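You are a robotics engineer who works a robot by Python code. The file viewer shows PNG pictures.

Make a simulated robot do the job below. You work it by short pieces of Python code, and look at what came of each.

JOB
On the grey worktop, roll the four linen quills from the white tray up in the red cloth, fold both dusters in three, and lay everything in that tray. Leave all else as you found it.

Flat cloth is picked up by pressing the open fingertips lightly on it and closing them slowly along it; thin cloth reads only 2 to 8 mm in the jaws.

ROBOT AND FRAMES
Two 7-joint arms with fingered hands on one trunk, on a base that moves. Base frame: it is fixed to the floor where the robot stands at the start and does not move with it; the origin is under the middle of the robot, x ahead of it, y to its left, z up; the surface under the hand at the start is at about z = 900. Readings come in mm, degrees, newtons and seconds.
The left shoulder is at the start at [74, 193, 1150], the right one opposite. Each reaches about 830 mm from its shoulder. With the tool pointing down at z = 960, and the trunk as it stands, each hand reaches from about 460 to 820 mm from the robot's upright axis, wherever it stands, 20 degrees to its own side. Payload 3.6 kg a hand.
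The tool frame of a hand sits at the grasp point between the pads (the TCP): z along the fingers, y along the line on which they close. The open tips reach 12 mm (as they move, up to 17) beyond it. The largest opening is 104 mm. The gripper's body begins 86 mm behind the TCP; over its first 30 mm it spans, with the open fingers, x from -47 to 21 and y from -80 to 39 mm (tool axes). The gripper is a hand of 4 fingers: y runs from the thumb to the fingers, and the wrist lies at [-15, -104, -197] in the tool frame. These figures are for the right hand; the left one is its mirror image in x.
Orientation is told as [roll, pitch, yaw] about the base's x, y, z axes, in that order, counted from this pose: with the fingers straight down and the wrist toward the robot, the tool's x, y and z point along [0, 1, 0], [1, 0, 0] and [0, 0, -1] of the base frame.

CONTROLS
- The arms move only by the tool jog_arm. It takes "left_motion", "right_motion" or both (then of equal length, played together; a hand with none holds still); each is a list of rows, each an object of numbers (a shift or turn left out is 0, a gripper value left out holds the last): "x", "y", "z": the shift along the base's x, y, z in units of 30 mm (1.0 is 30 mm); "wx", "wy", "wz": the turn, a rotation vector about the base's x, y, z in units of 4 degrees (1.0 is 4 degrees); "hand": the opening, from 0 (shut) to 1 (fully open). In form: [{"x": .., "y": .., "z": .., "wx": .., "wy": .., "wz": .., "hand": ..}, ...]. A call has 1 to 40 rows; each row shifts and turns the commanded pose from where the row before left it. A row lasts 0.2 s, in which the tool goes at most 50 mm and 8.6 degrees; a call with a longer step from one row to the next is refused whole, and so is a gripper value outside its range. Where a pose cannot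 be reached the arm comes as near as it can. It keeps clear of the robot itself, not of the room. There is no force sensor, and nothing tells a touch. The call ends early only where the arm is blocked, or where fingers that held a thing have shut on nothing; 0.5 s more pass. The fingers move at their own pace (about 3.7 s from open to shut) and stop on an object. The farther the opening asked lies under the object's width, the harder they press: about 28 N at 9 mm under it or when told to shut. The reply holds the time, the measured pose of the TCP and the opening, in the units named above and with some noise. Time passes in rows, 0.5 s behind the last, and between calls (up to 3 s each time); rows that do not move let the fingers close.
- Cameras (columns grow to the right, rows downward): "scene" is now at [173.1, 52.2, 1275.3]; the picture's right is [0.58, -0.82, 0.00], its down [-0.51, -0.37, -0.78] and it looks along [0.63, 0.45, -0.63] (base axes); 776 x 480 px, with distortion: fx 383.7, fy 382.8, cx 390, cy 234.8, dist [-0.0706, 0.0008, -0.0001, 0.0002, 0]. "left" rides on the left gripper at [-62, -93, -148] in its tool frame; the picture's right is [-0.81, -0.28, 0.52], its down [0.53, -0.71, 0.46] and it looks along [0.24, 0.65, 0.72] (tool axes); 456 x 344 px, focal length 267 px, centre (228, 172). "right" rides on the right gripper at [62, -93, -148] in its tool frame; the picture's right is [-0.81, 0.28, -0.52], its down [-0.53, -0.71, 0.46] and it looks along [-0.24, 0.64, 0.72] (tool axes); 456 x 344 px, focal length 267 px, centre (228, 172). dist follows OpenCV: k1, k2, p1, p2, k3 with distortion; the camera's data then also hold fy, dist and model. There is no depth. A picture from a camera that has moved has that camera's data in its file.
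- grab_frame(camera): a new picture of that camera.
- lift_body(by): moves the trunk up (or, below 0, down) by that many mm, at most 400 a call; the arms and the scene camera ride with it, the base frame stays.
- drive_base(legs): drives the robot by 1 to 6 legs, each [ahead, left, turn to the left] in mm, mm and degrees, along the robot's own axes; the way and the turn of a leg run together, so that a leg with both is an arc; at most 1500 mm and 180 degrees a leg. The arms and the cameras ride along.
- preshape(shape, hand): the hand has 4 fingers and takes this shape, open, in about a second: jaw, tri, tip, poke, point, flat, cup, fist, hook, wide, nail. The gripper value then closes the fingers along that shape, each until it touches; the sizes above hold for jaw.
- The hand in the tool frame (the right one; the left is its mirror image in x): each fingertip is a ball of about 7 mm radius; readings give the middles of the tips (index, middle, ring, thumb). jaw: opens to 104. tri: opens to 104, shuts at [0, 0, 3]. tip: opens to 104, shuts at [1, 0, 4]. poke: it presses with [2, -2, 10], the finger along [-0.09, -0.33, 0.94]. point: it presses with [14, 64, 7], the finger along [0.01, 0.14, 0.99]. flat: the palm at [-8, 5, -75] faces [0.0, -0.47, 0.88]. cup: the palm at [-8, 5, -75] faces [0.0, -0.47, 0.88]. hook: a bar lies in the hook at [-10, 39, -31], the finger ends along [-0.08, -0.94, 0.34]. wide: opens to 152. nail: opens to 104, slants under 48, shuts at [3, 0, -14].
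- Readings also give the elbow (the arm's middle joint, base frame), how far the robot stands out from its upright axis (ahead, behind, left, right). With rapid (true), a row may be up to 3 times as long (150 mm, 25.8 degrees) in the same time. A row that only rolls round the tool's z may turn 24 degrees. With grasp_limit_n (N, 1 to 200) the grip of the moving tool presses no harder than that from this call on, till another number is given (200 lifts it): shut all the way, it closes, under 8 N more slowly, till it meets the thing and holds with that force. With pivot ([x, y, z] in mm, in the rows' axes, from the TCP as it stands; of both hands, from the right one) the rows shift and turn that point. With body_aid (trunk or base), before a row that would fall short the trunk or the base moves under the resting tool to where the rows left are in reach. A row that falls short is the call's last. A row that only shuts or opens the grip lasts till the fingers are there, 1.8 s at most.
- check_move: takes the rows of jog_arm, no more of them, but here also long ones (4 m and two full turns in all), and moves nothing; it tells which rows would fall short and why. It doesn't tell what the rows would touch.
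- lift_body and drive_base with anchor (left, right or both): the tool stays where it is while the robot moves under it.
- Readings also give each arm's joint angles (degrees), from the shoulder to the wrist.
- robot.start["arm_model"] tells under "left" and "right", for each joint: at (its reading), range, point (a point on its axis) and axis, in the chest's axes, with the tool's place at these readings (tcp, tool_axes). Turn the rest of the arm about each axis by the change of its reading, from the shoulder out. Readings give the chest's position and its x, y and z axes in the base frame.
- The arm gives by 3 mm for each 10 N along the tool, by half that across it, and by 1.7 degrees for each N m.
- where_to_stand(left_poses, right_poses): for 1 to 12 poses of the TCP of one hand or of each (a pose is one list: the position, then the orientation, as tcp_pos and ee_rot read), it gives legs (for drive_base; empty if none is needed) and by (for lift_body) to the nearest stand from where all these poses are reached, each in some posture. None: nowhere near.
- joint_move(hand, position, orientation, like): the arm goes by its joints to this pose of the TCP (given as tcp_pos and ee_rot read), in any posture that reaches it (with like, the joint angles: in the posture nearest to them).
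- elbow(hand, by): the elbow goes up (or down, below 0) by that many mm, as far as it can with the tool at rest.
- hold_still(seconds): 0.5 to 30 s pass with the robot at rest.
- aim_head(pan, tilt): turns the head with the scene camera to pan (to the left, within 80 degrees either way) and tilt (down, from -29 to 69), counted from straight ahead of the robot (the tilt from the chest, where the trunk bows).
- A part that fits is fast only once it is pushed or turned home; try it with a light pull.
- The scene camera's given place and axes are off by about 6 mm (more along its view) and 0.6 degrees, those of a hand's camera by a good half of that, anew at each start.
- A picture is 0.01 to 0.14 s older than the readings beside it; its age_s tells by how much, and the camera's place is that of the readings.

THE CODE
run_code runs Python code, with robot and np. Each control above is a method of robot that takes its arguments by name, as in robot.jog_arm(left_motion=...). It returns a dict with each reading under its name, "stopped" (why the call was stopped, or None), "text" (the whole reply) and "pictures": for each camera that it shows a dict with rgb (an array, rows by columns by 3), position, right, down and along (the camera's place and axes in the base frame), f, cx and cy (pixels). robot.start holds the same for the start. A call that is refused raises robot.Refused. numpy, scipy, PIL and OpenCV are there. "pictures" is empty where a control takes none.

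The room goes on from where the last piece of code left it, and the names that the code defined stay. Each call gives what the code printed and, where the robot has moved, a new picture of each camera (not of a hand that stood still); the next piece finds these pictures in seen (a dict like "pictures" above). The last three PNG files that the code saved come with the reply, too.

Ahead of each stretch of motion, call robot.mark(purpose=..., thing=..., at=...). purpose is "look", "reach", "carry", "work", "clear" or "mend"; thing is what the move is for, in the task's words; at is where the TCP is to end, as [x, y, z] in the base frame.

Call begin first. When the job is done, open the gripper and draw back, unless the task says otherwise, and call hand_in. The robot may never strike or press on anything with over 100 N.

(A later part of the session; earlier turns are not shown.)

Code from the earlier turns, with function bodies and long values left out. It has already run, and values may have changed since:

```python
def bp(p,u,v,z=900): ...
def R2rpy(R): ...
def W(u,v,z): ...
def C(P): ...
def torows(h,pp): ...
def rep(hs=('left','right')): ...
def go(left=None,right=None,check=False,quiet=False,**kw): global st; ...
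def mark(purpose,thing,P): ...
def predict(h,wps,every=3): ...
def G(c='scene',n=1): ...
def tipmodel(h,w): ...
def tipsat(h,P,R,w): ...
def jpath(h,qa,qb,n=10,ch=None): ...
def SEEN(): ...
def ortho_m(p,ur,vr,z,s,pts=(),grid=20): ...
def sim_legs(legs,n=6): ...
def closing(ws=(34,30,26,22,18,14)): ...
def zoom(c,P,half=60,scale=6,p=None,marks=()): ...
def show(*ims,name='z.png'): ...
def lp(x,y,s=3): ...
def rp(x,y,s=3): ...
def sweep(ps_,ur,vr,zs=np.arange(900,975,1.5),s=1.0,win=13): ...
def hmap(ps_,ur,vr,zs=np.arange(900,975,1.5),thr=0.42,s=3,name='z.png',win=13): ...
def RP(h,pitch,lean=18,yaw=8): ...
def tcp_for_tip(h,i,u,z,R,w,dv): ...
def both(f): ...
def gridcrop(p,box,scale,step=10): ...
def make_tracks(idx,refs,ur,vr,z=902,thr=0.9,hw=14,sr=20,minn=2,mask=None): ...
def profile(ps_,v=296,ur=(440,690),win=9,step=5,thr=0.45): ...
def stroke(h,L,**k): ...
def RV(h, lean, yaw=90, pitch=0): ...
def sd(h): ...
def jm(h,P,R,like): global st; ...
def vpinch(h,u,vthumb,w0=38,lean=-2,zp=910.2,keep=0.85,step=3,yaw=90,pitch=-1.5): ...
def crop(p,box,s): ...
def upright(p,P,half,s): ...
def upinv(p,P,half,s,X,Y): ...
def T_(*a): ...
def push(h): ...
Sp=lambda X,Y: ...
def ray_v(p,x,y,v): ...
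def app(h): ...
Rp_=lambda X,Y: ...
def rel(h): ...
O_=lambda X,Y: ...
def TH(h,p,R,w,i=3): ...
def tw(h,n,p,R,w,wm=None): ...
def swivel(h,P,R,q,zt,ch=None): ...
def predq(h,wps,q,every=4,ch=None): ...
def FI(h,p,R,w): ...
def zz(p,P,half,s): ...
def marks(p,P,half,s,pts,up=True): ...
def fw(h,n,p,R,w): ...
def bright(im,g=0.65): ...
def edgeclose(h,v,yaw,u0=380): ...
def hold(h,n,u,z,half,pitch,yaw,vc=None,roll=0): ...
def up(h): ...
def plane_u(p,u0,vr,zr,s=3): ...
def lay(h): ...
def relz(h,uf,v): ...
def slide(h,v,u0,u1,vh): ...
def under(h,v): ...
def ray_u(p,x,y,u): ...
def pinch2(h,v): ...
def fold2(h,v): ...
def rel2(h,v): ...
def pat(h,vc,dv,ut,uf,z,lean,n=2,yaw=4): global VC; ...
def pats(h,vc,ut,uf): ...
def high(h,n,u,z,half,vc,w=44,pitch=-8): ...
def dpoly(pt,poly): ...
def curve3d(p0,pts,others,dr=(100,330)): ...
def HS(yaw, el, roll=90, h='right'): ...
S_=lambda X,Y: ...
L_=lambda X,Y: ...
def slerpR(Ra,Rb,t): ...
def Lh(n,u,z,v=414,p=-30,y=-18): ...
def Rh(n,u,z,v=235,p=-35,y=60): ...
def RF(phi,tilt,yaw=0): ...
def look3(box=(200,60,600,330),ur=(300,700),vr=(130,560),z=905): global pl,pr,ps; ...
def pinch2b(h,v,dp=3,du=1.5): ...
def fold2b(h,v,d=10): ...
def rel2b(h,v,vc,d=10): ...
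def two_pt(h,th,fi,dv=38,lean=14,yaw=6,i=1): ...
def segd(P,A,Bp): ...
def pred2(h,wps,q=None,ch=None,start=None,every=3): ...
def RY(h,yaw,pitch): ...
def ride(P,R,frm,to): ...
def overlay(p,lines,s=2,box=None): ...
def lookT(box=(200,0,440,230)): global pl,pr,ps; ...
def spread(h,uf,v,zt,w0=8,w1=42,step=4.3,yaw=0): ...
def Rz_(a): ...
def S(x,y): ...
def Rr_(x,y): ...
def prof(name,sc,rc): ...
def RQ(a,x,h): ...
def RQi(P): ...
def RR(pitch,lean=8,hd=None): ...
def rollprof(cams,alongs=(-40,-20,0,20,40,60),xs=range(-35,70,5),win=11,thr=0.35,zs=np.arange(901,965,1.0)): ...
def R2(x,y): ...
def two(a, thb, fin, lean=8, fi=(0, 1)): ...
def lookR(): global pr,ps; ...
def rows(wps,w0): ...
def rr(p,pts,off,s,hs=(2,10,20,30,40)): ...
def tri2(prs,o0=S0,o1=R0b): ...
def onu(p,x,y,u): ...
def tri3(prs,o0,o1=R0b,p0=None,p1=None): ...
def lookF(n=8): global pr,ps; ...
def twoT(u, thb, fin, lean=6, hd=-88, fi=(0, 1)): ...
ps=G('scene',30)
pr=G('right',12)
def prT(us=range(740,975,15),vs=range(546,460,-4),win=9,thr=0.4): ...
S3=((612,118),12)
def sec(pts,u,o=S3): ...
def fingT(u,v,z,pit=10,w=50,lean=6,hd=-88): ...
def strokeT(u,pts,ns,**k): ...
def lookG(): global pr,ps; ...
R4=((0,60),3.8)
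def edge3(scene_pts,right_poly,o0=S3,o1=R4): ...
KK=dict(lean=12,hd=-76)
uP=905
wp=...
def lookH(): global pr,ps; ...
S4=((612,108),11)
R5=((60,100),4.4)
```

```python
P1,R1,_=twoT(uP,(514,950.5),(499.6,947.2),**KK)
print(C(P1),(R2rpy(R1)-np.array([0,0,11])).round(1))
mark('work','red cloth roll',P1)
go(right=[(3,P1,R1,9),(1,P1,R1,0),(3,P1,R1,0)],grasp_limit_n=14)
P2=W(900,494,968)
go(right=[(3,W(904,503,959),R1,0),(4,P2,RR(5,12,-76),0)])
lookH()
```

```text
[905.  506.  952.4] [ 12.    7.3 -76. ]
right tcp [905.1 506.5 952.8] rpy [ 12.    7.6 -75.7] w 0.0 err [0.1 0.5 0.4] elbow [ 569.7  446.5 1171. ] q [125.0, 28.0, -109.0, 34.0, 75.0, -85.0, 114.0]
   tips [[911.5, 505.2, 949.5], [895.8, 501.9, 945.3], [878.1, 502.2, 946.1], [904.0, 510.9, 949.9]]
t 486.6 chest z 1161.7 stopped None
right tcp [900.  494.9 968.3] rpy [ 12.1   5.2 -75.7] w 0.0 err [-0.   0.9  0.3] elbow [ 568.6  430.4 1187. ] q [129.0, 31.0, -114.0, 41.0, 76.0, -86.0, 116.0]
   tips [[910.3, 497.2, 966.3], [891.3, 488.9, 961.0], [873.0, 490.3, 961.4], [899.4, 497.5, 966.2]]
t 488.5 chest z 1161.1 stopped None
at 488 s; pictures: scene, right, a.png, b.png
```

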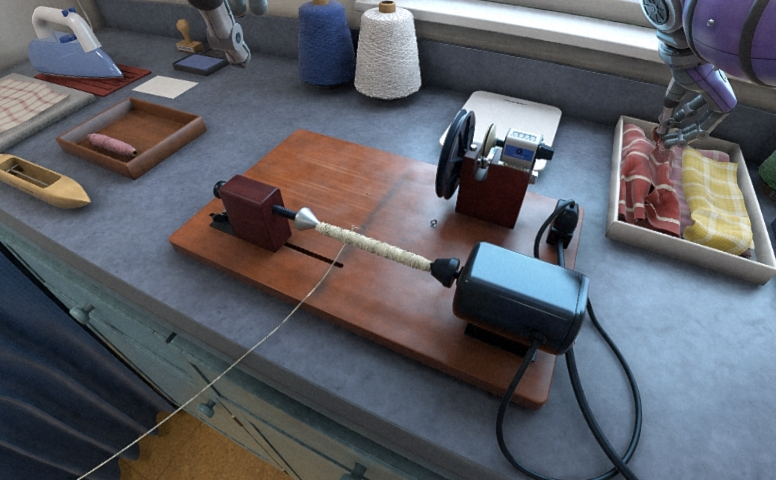

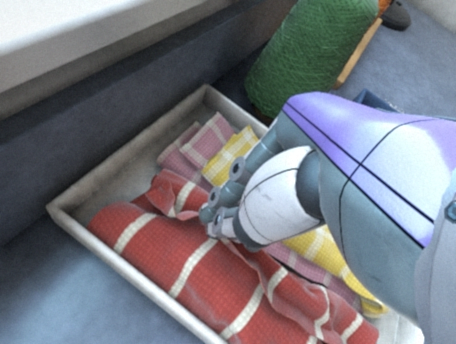

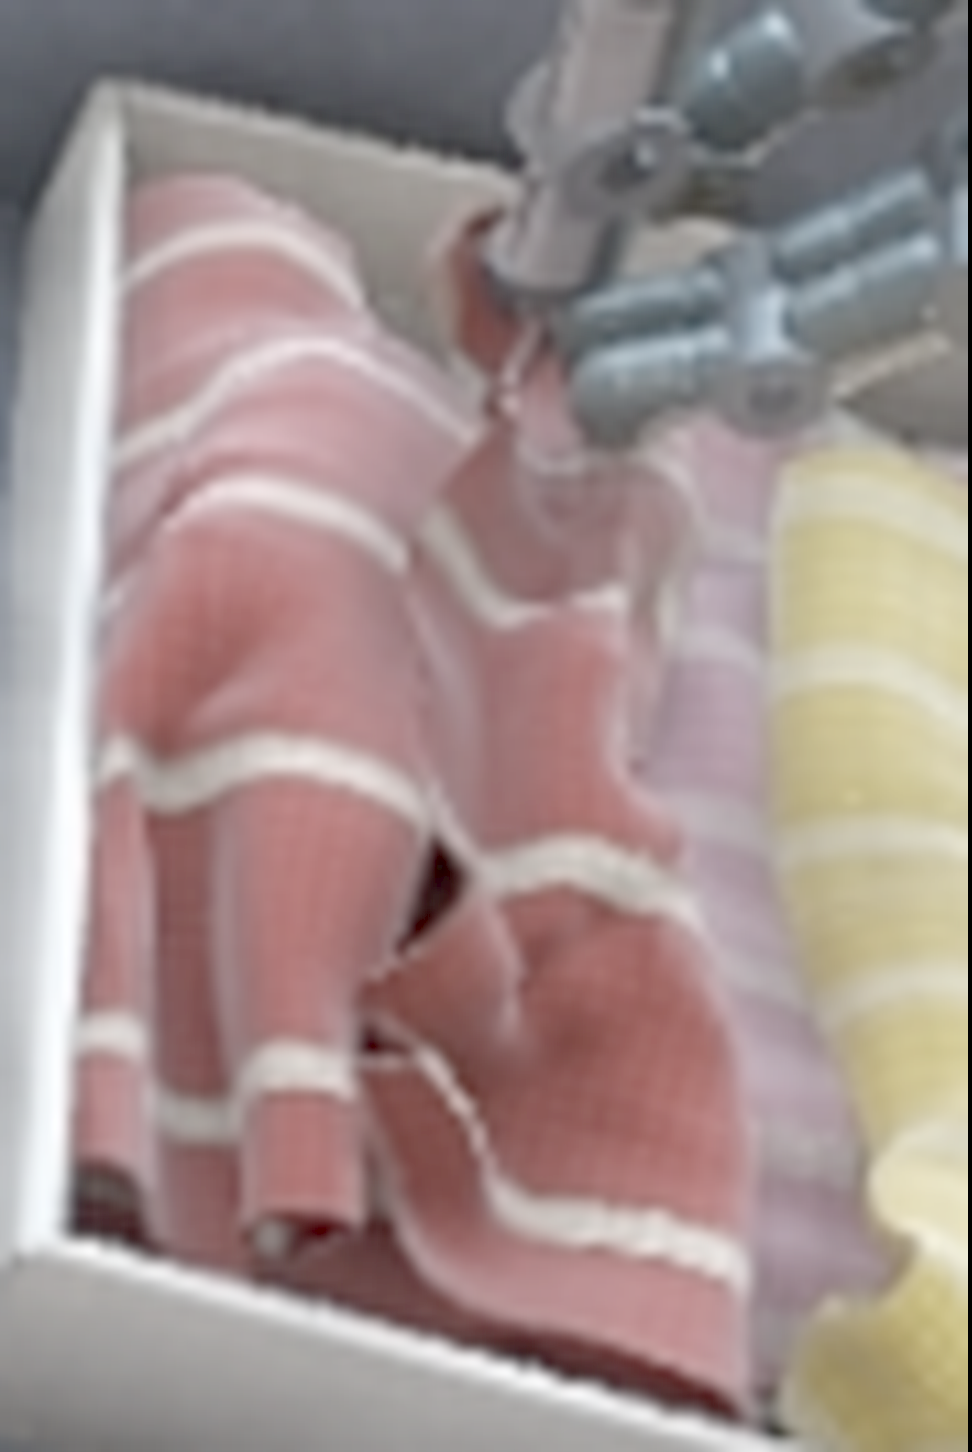

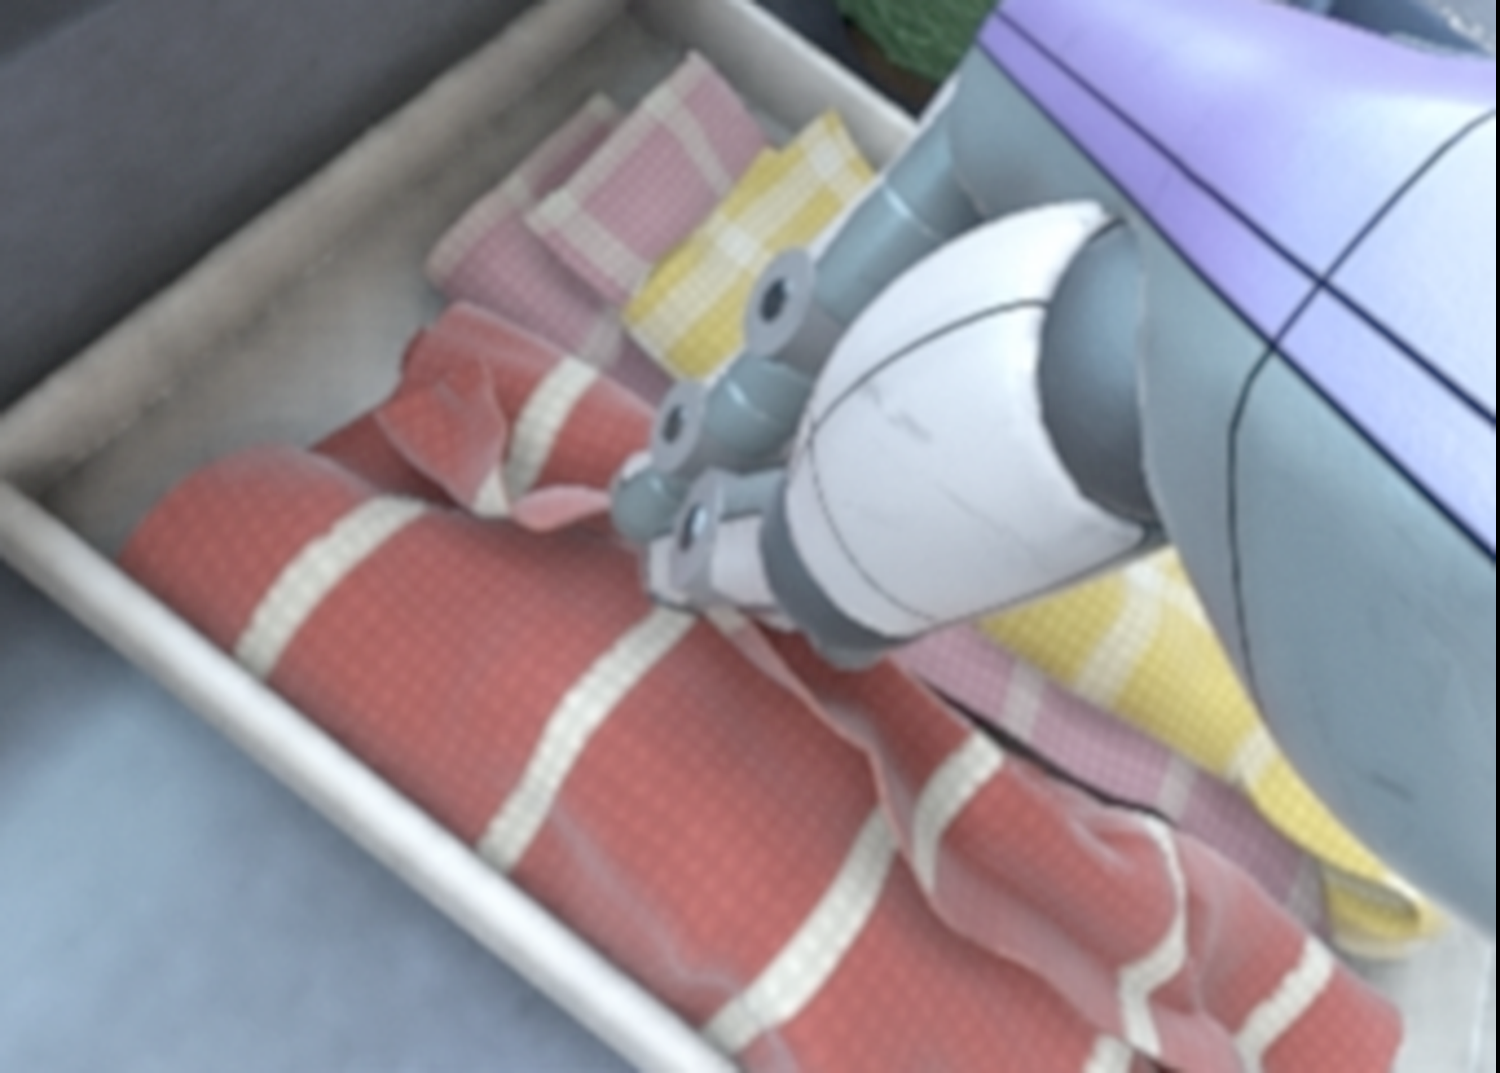

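```python
print('893 tail',sec([(530,330),(510,400),(540,465),(620,460),(680,480),(695,530),(660,650)],893,S4))
print('897 in',sec([(115,455),(200,410),(310,345),(400,390),(475,437)],899,S4))
print('850 in',sec([(105,605),(190,510),(260,490),(400,560)],852,S4))
print('846 tail',sec([(425,515),(500,610),(620,595),(625,750)],846,S4))
print('803',sec([(100,780),(120,750),(165,790),(280,755),(420,815),(430,790),(490,880),(570,855),(690,910)],801,S4))
show(np.array(crop(pr,(150,150,290,290),8)),name='b.png')
show(bright(np.array(crop(ps,(640,115,690,170),20)),0.6),name='a.png')
```

```text
893 tail [[500, 960], [498, 949], [491, 941], [482, 945], [473, 944], [468, 937], [464, 918]]
897 in [[542, 923], [534, 933], [524, 947], [510, 944], [499, 940]]
850 in [[542, 926], [538, 943], [531, 949], [511, 944]]
846 tail [[513, 954], [498, 944], [486, 950], [476, 929]]
803 [[543, 931], [543, 936], [536, 932], [525, 942], [507, 938], [507, 942], [496, 932], [489, 939], [473, 936]]
at 488 s; pictures: b.png, a.png
```

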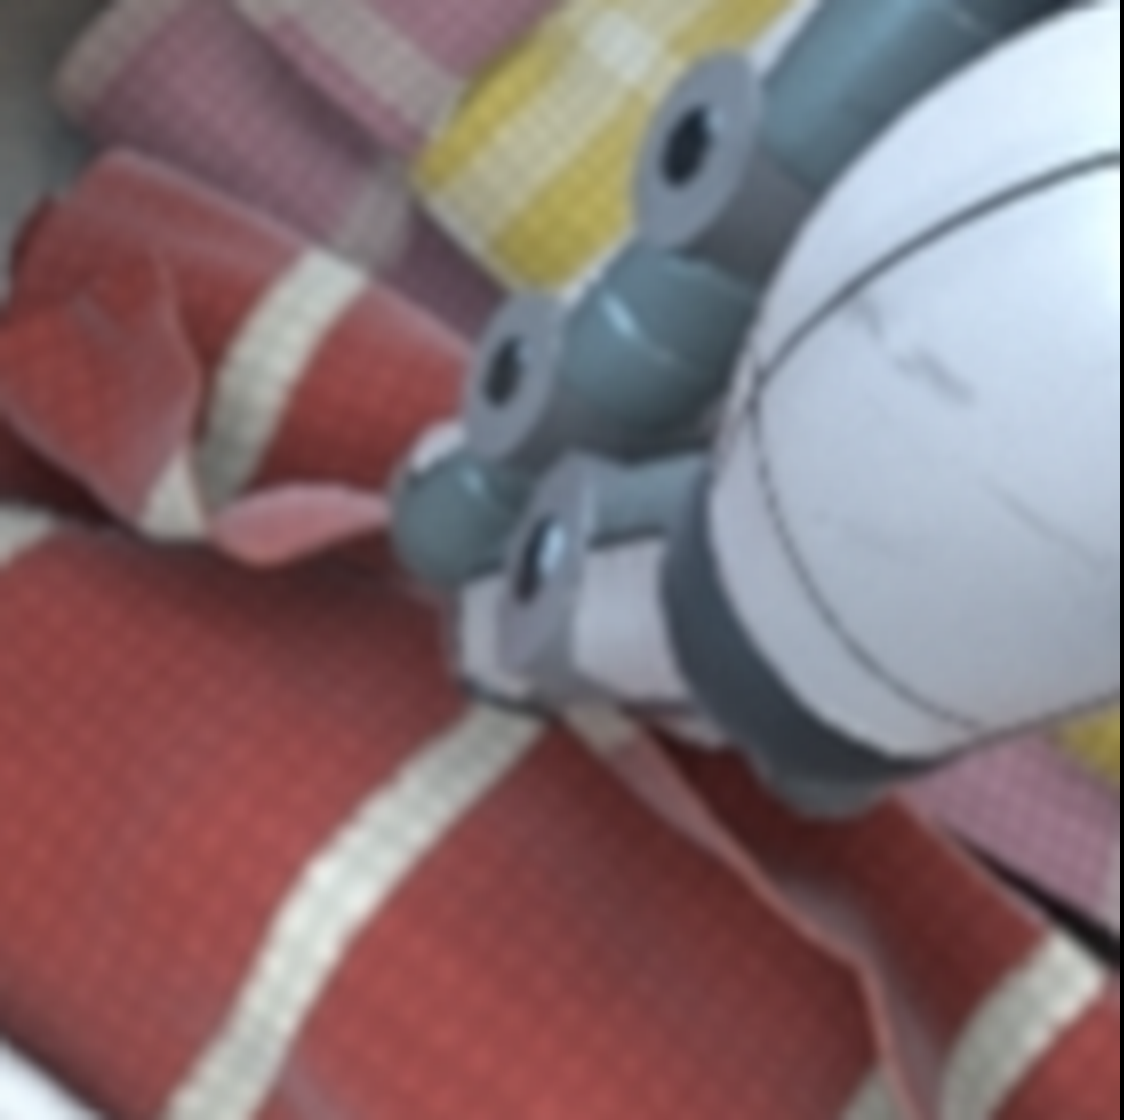

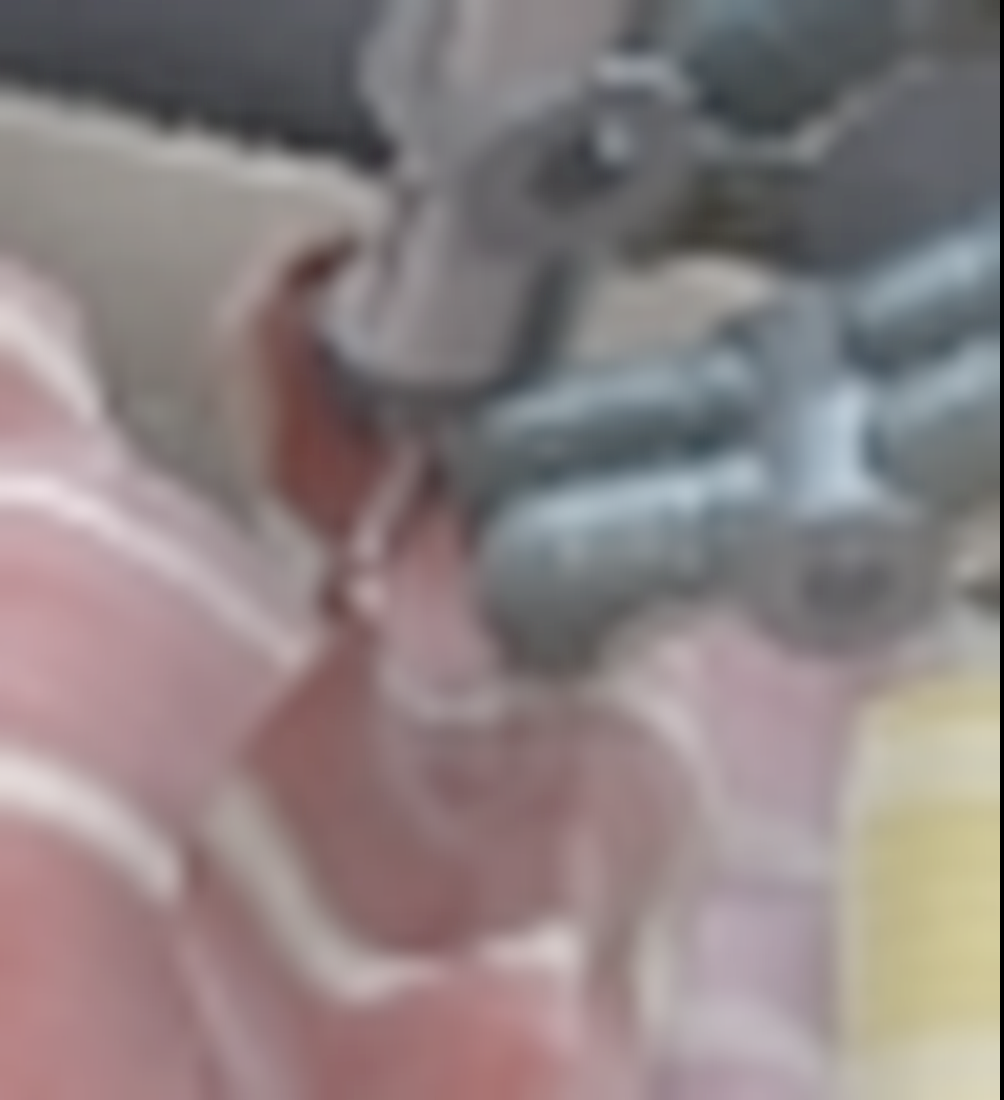

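```python
P3=W(895,482,990)
mark('work','red cloth roll',P3)
go(right=[(7,P3,RR(0,12,-76),0)])
lookH()
```

```text
right tcp [895.2 482.3 990. ] rpy [ 12.1  -0.1 -75.8] w 0.0 err [0.2 0.3 0. ] elbow [ 566.9  421.6 1199. ] q [132.0, 32.0, -116.0, 46.0, 73.0, -89.0, 118.0]
   tips [[905.6, 484.4, 988.1], [886.7, 475.7, 983.1], [868.4, 477.1, 982.9], [894.6, 484.7, 987.7]]
t 490.3 chest z 1161.1 stopped None
at 490 s; pictures: scene, right, a.png, b.png
```

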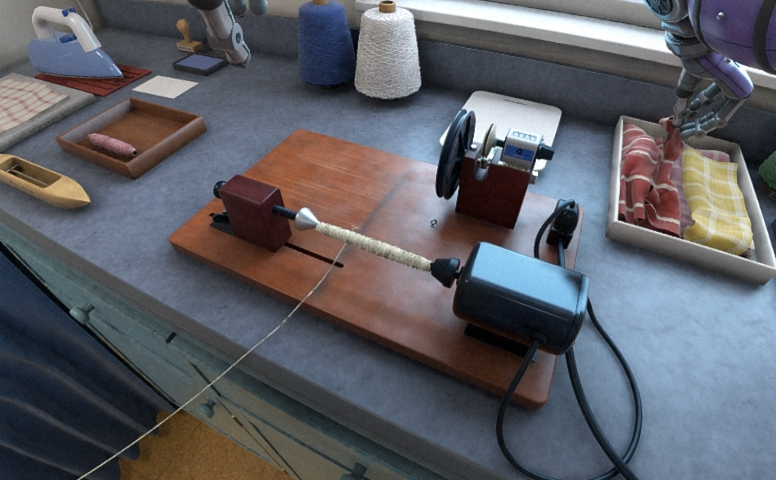

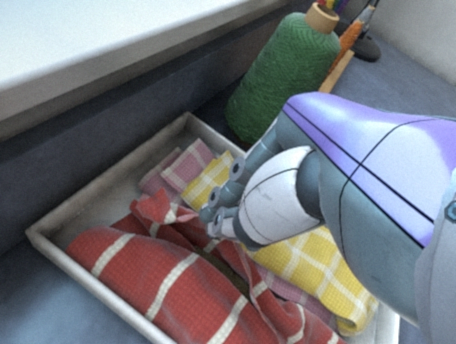

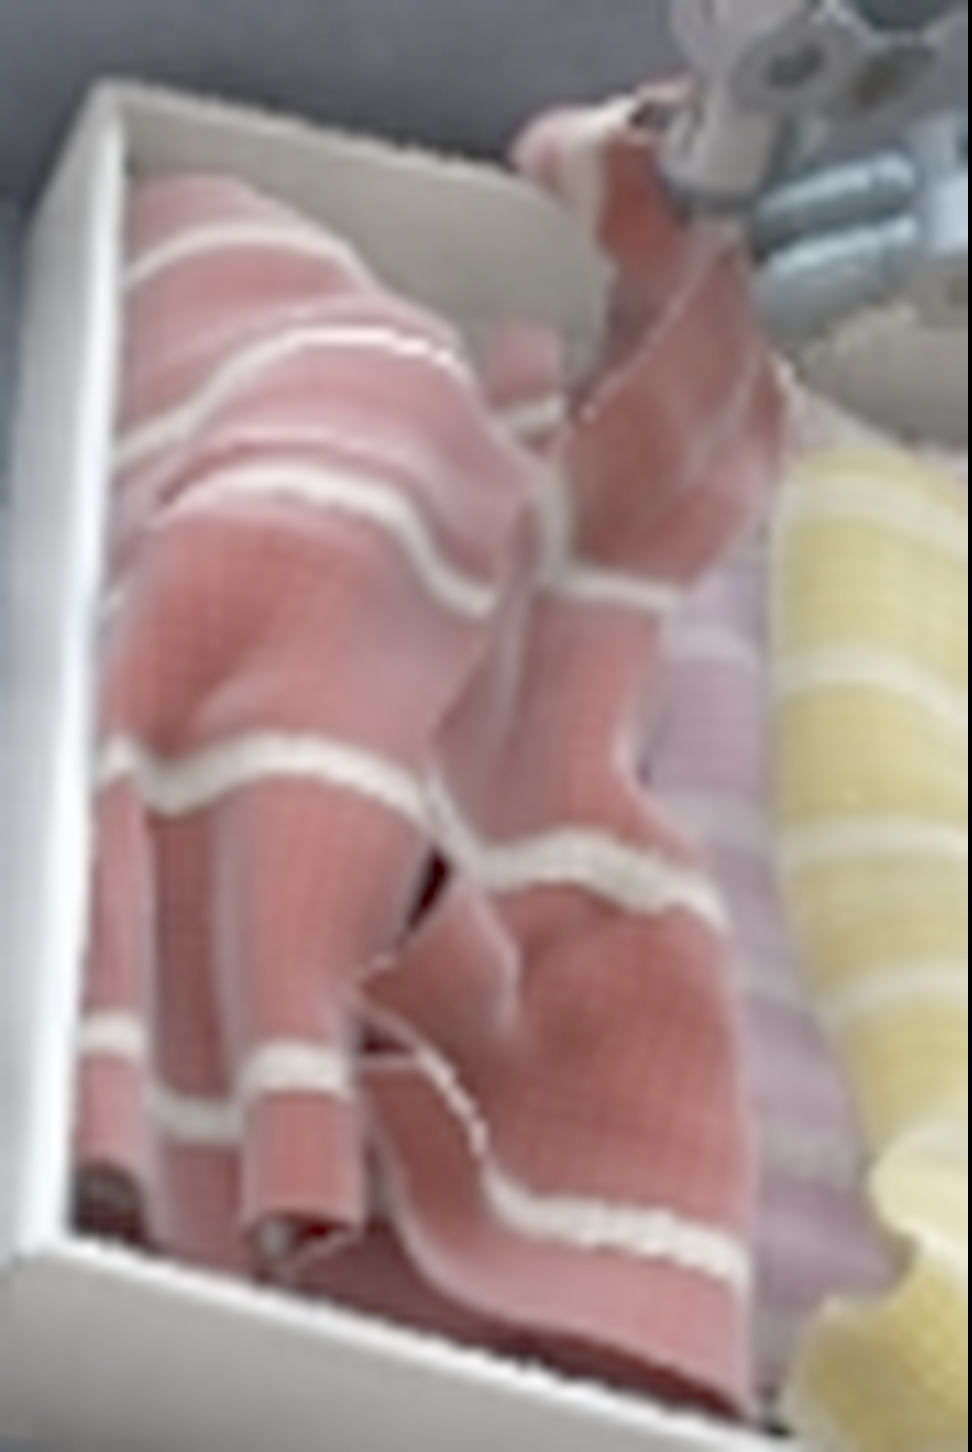

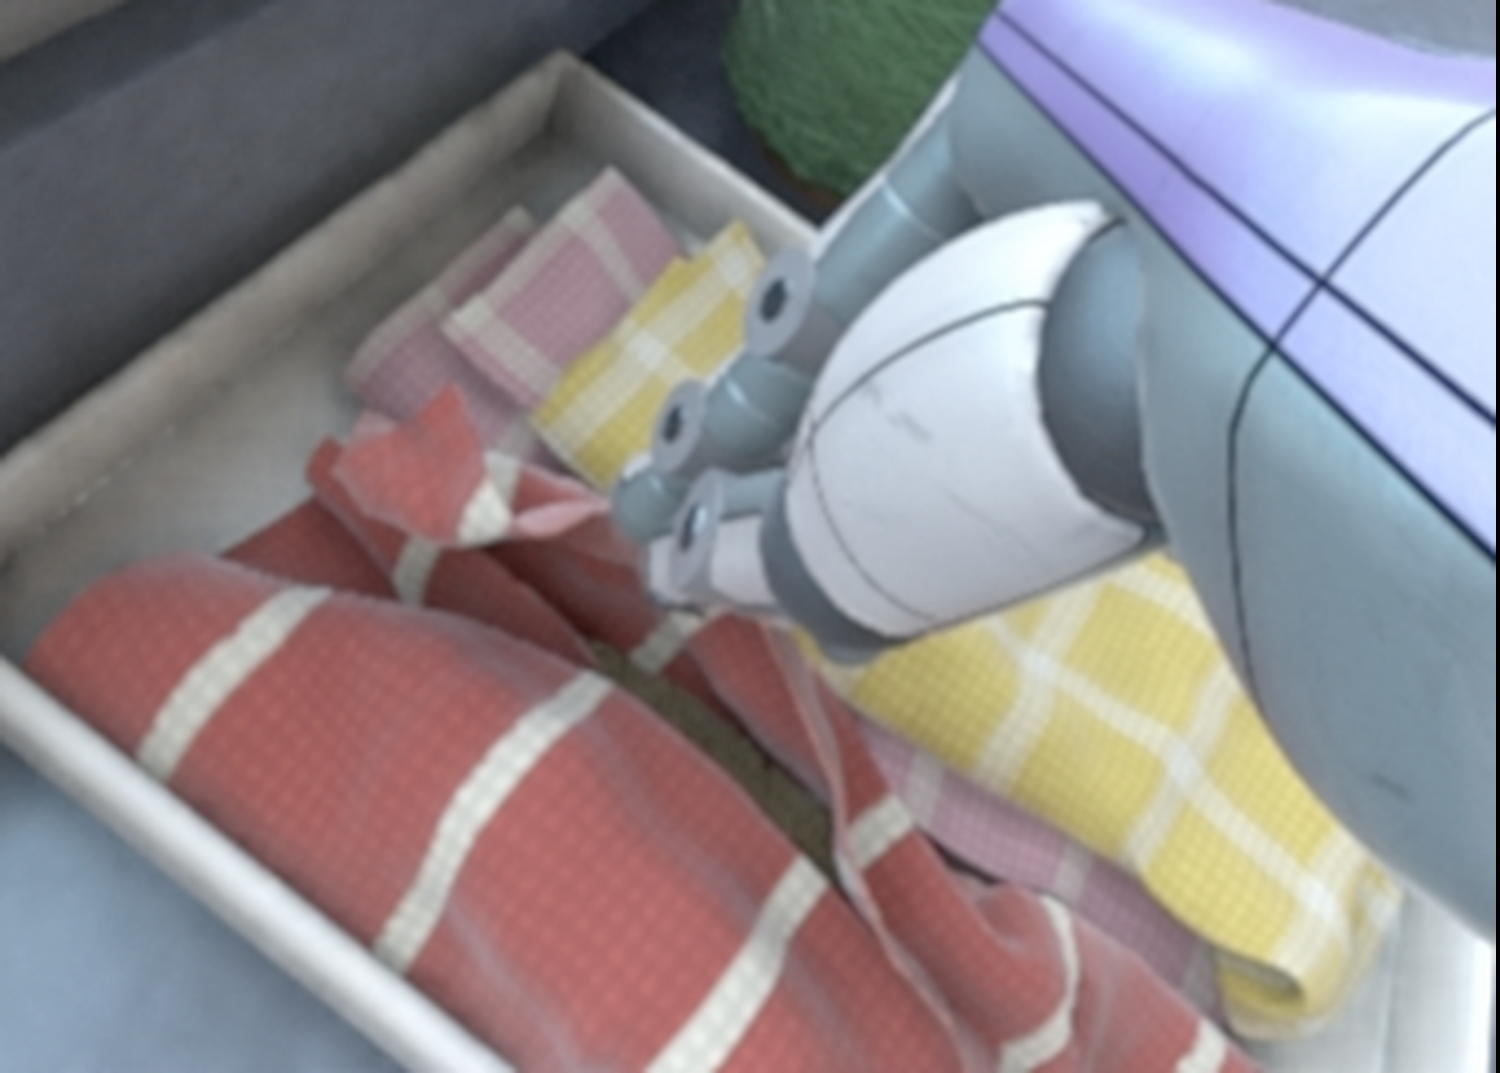

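```python
pr=G('right',30)
show(bright(np.array(crop(pr,(100,180,290,344),7.5)),0.5),name='b.png')
print(C(pr['position']))
print('897 in',sec([(115,455),(200,410),(310,340),(400,342),(440,355),(470,390)],899,S4))
print('850 in',sec([(105,605),(160,520),(260,480),(390,505),(440,575),(490,608)],852,S4))
print('846 tail',sec([(545,490),(555,570),(670,598)],846,S4))
print('940 in',sec([(125,280),(250,235),(360,275),(510,425),(555,405)],942,S4))
tri3([((490,608),(815,870)),((465,385),(595,682)),((555,405),(418,545)),((545,490),(850,870)),((670,598),(900,810)),((520,325),(325,440))],S4,R5)
for z in (915,925,935,945):
    print(z,[C(bp(pr,x/4.4+59.5,y/4.4+99.5,z))[:2].tolist() for x,y in[(595,645),(640,670),(720,725),(820,810),(700,745),(815,865)]])
```

```text
[ 899.2  579.3 1144.6]
897 in [[542, 923], [534, 933], [525, 948], [514, 951], [508, 950], [502, 946]]
850 in [[543, 926], [541, 941], [532, 950], [516, 951], [506, 943], [498, 940]]
846 tail [[501, 962], [495, 952], [481, 952]]
940 in [[544, 928], [530, 940], [513, 938], [484, 921], [480, 926]]
(490, 608) [847.8 497.9 943.4] 3.3
(465, 385) [897.2 500.2 949.1] 7.6
(555, 405) [940.4 483.1 925.4] 5.5
(545, 490) [847.3 500.5 961.5] 0.7
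(670, 598) [841.8 482.4 953.9] 0.6
(520, 325) [968.9 481.8 924. ] 3.2
915 [[901.2, 475.4], [890.7, 473.6], [871.0, 472.5], [844.8, 473.8], [872.2, 478.5], [840.7, 483.6]]
925 [[901.1, 479.9], [891.1, 478.3], [872.2, 477.1], [847.2, 478.4], [873.4, 482.9], [843.2, 487.7]]
935 [[901.0, 484.4], [891.5, 482.9], [873.4, 481.8], [849.6, 483.1], [874.5, 487.3], [845.8, 491.9]]
945 [[901.0, 489.0], [891.8, 487.5], [874.6, 486.5], [851.9, 487.6], [875.8, 491.6], [848.3, 496.0]]
at 490 s; pictures: b.png
```

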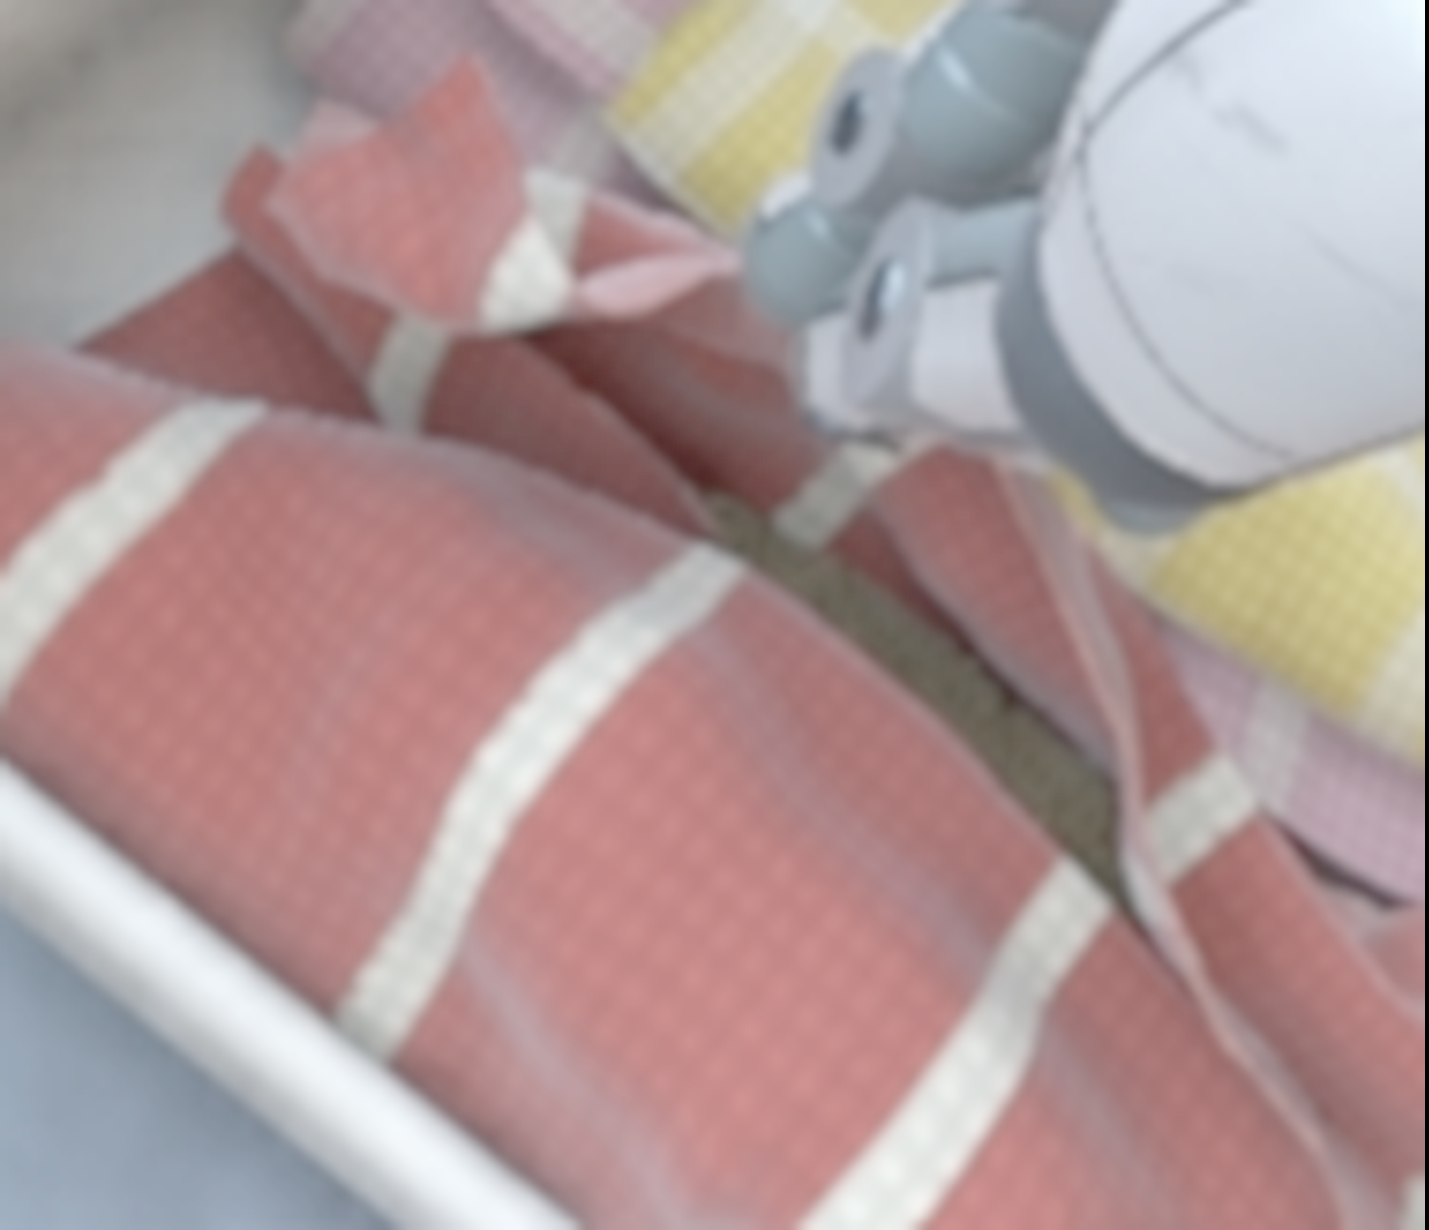

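```python
prA=pr
P4=W(886,440,968)
mark('mend','red cloth roll',P4)
go(right=[(4,W(891,460,983),RR(4,12,-77),0),(4,P4,RR(8,11,-79),0)])
def lookI():
    global ps,pr
    ps=G('scene',20);pr=G('right',15)
    show(bright(np.array(crop(ps,(612,108,740,250),9)),0.6),name='a.png')
    show(bright(np.array(crop(pr,(40,120,400,344),4.2)),0.6),name='b.png')
S5=((612,108),9);R6=((40,120),4.2)
lookI()
```

```text
right tcp [886.  440.8 967.8] rpy [ 10.9   7.9 -78.8] w 0.0 err [-0.   0.8 -0.2] elbow [ 563.8  374.3 1191. ] q [131.0, 41.0, -112.0, 50.0, 76.0, -87.0, 118.0]
   tips [[896.4, 442.7, 965.6], [877.1, 436.8, 960.6], [858.7, 438.0, 961.6], [885.5, 443.6, 965.8]]
t 492.5 chest z 1161.1 stopped None
at 493 s; pictures: scene, right, a.png, b.png
```

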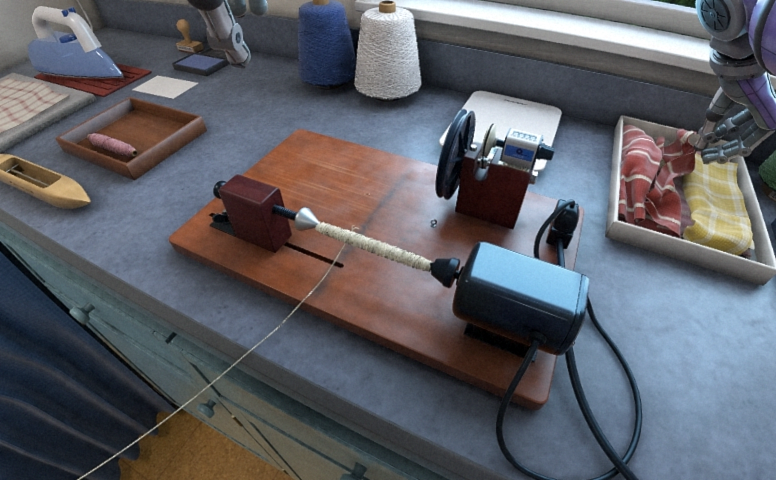

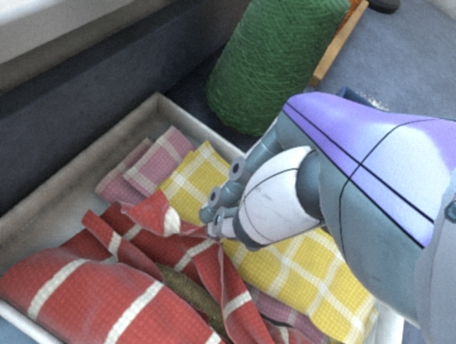

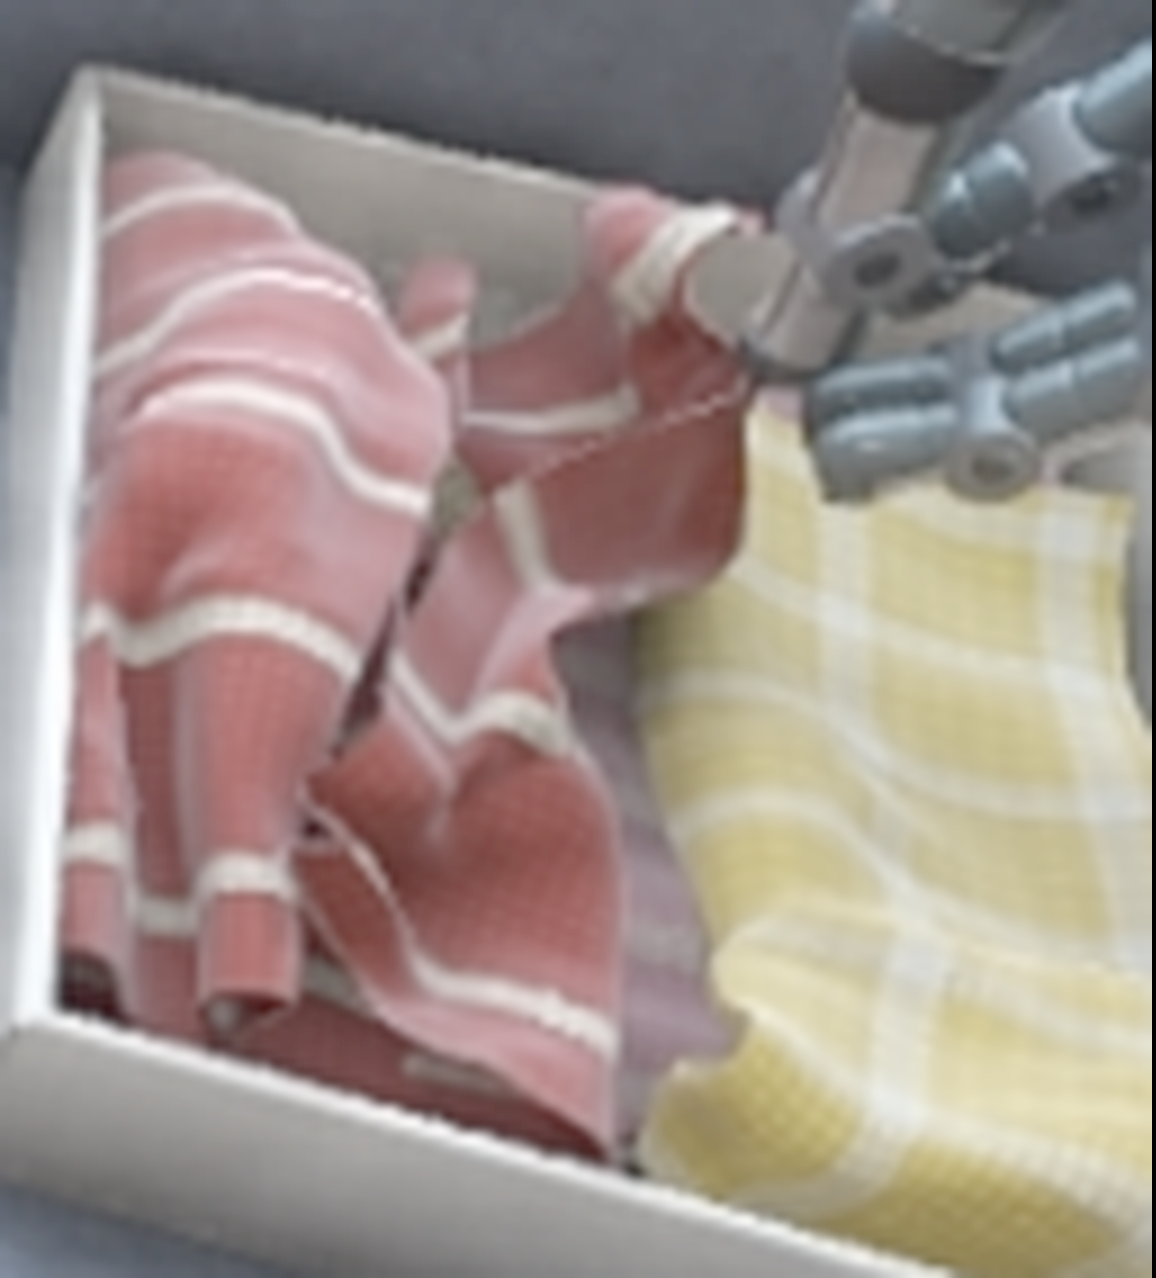

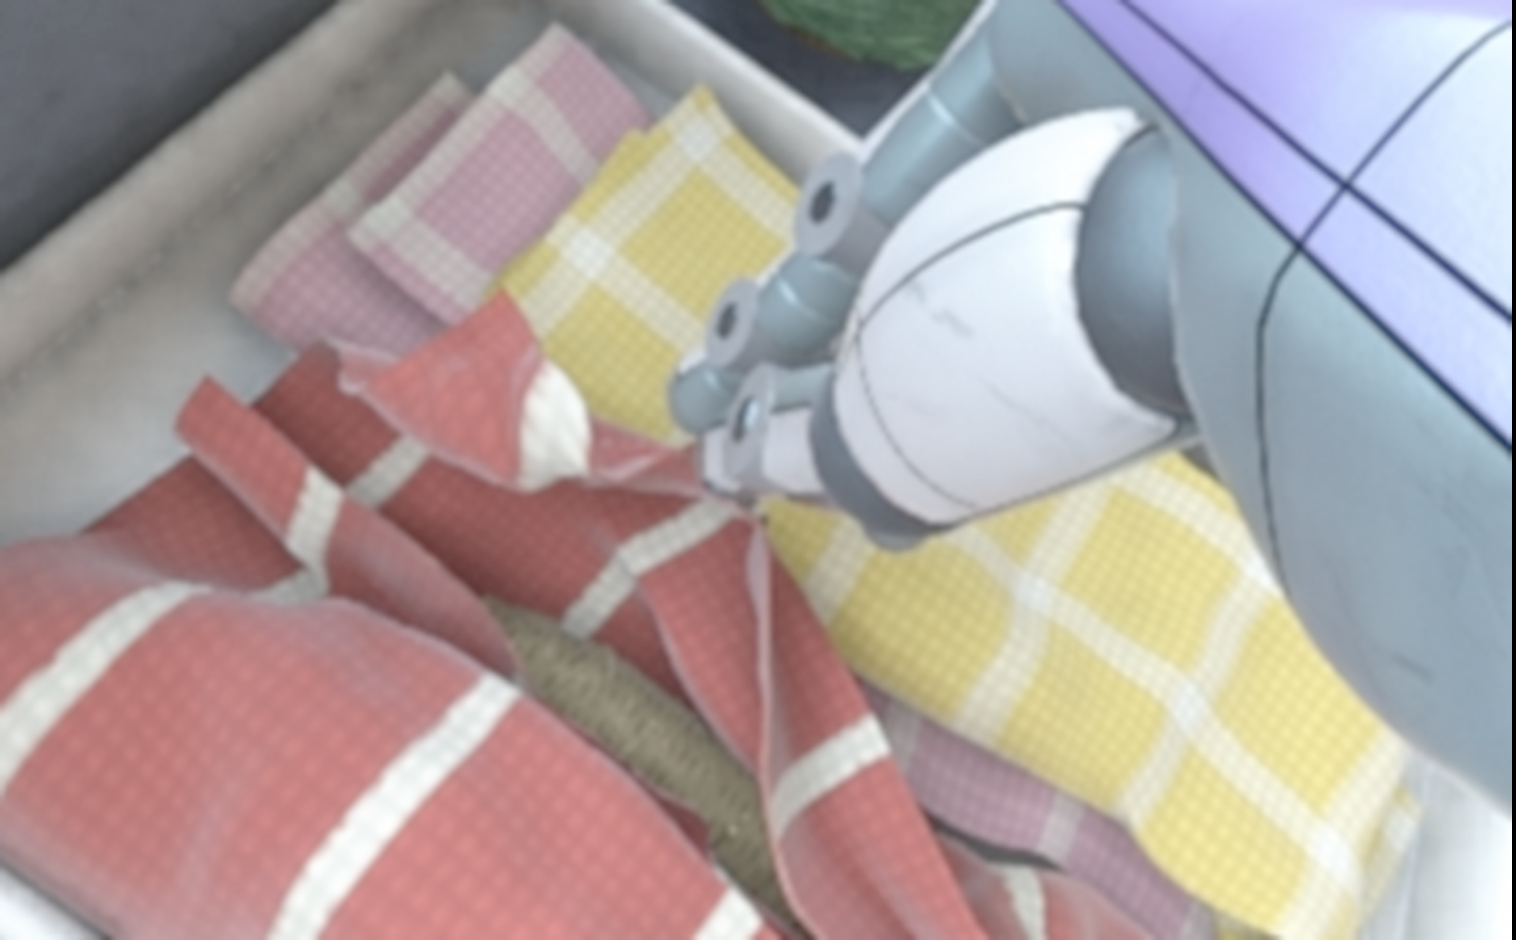

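```python
tri3([((595,645),(483,598)),((640,668),(575,632)),((768,762),(735,830)),((325,440),(207,378))],R5,R6,p0=prA,p1=pr)
tri3([((425,500),(735,895)),((510,490),(785,815)),((375,315),(500,685)),((465,325),(320,475)),((630,405),(630,560)),((470,420),(575,628))],S5,R6)
print(C(pr['position']))
for z in (916,925,935):
    print(z,[C(bp(pr,x/4.2+39.5,y/4.2+119.5,z))[:2].tolist() for x,y in[(483,598),(600,645),(690,705),(755,780),(710,828),(700,850),(520,670),(640,785)]])
print('850 in',sec([(140,410),(220,390),(310,420),(360,485),(428,502)],851,S5))
print('846 tail',sec([(510,490),(545,595),(650,595)],846,S5))
print('803',sec([(90,630),(135,650),(245,612),(355,665),(395,660),(455,730),(510,705),(565,745)],801,S5))
def slen(p): p=np.array(p,float);return np.linalg.norm(np.diff(p,axis=0),axis=1).sum()
```

```text
(595, 645) [904.6 480.  925.9] 7.0
(640, 668) [891.1 473.3 915. ] 0.2
(768, 762) [862.9 491.9 959.4] 7.5
(325, 440) [973.3 474.5 911.8] 0.7
(425, 500) [850.1 495.5 942.1] 0.4
(510, 490) [850.5 483.9 947.6] 1.2
(375, 315) [898.8 497.9 946.9] 12.1
(465, 325) [943.1 478.9 926.7] 0.6
(630, 405) [891.7 463.9 945.6] 2.8
(470, 420) [893.2 480.1 935.4] 6.6
[ 902.8  516.  1132.8]
916 [[908.4, 478.1], [886.1, 472.8], [866.3, 472.1], [849.2, 476.0], [852.2, 486.7], [851.9, 490.5], [895.5, 484.0], [866.8, 487.7]]
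925 [[908.2, 479.6], [886.9, 474.6], [867.9, 473.9], [851.5, 477.6], [854.4, 487.9], [854.1, 491.5], [895.8, 485.4], [868.2, 488.9]]
935 [[907.9, 481.3], [887.5, 476.6], [869.5, 475.9], [854.0, 479.5], [856.7, 489.3], [856.5, 492.7], [896.2, 486.8], [869.9, 490.2]]
850 in [[541, 944], [531, 951], [517, 950], [505, 941], [494, 941]]
846 tail [[486, 950], [473, 934], [459, 938]]
803 [[543, 933], [536, 932], [524, 943], [506, 939], [501, 942], [488, 933], [483, 940], [473, 936]]
at 493 s; pictures: none, as the robot has not moved
```

```python
R5_=RR(2,10,-80)
P5=W(886,416,949)
mark('mend','red cloth roll',P5)
go(right=[(3,W(886,426,960),RR(5,10,-80),0),(3,P5,R5_,0)])
lookI()
```

```text
right tcp [886.1 417.  948.7] rpy [  9.7   2.2 -80. ] w 0.0 err [ 0.1  1.  -0.3] elbow [ 564.4  377.2 1185. ] q [130.0, 40.0, -118.0, 50.0, 74.0, -87.0, 119.0]
   tips [[896.6, 418.4, 946.3], [877.2, 412.4, 942.0], [858.7, 414.0, 942.8], [885.7, 419.5, 946.5]]
t 494.0 chest z 1160.0 stopped None
at 494 s; pictures: scene, right, a.png, b.png
```

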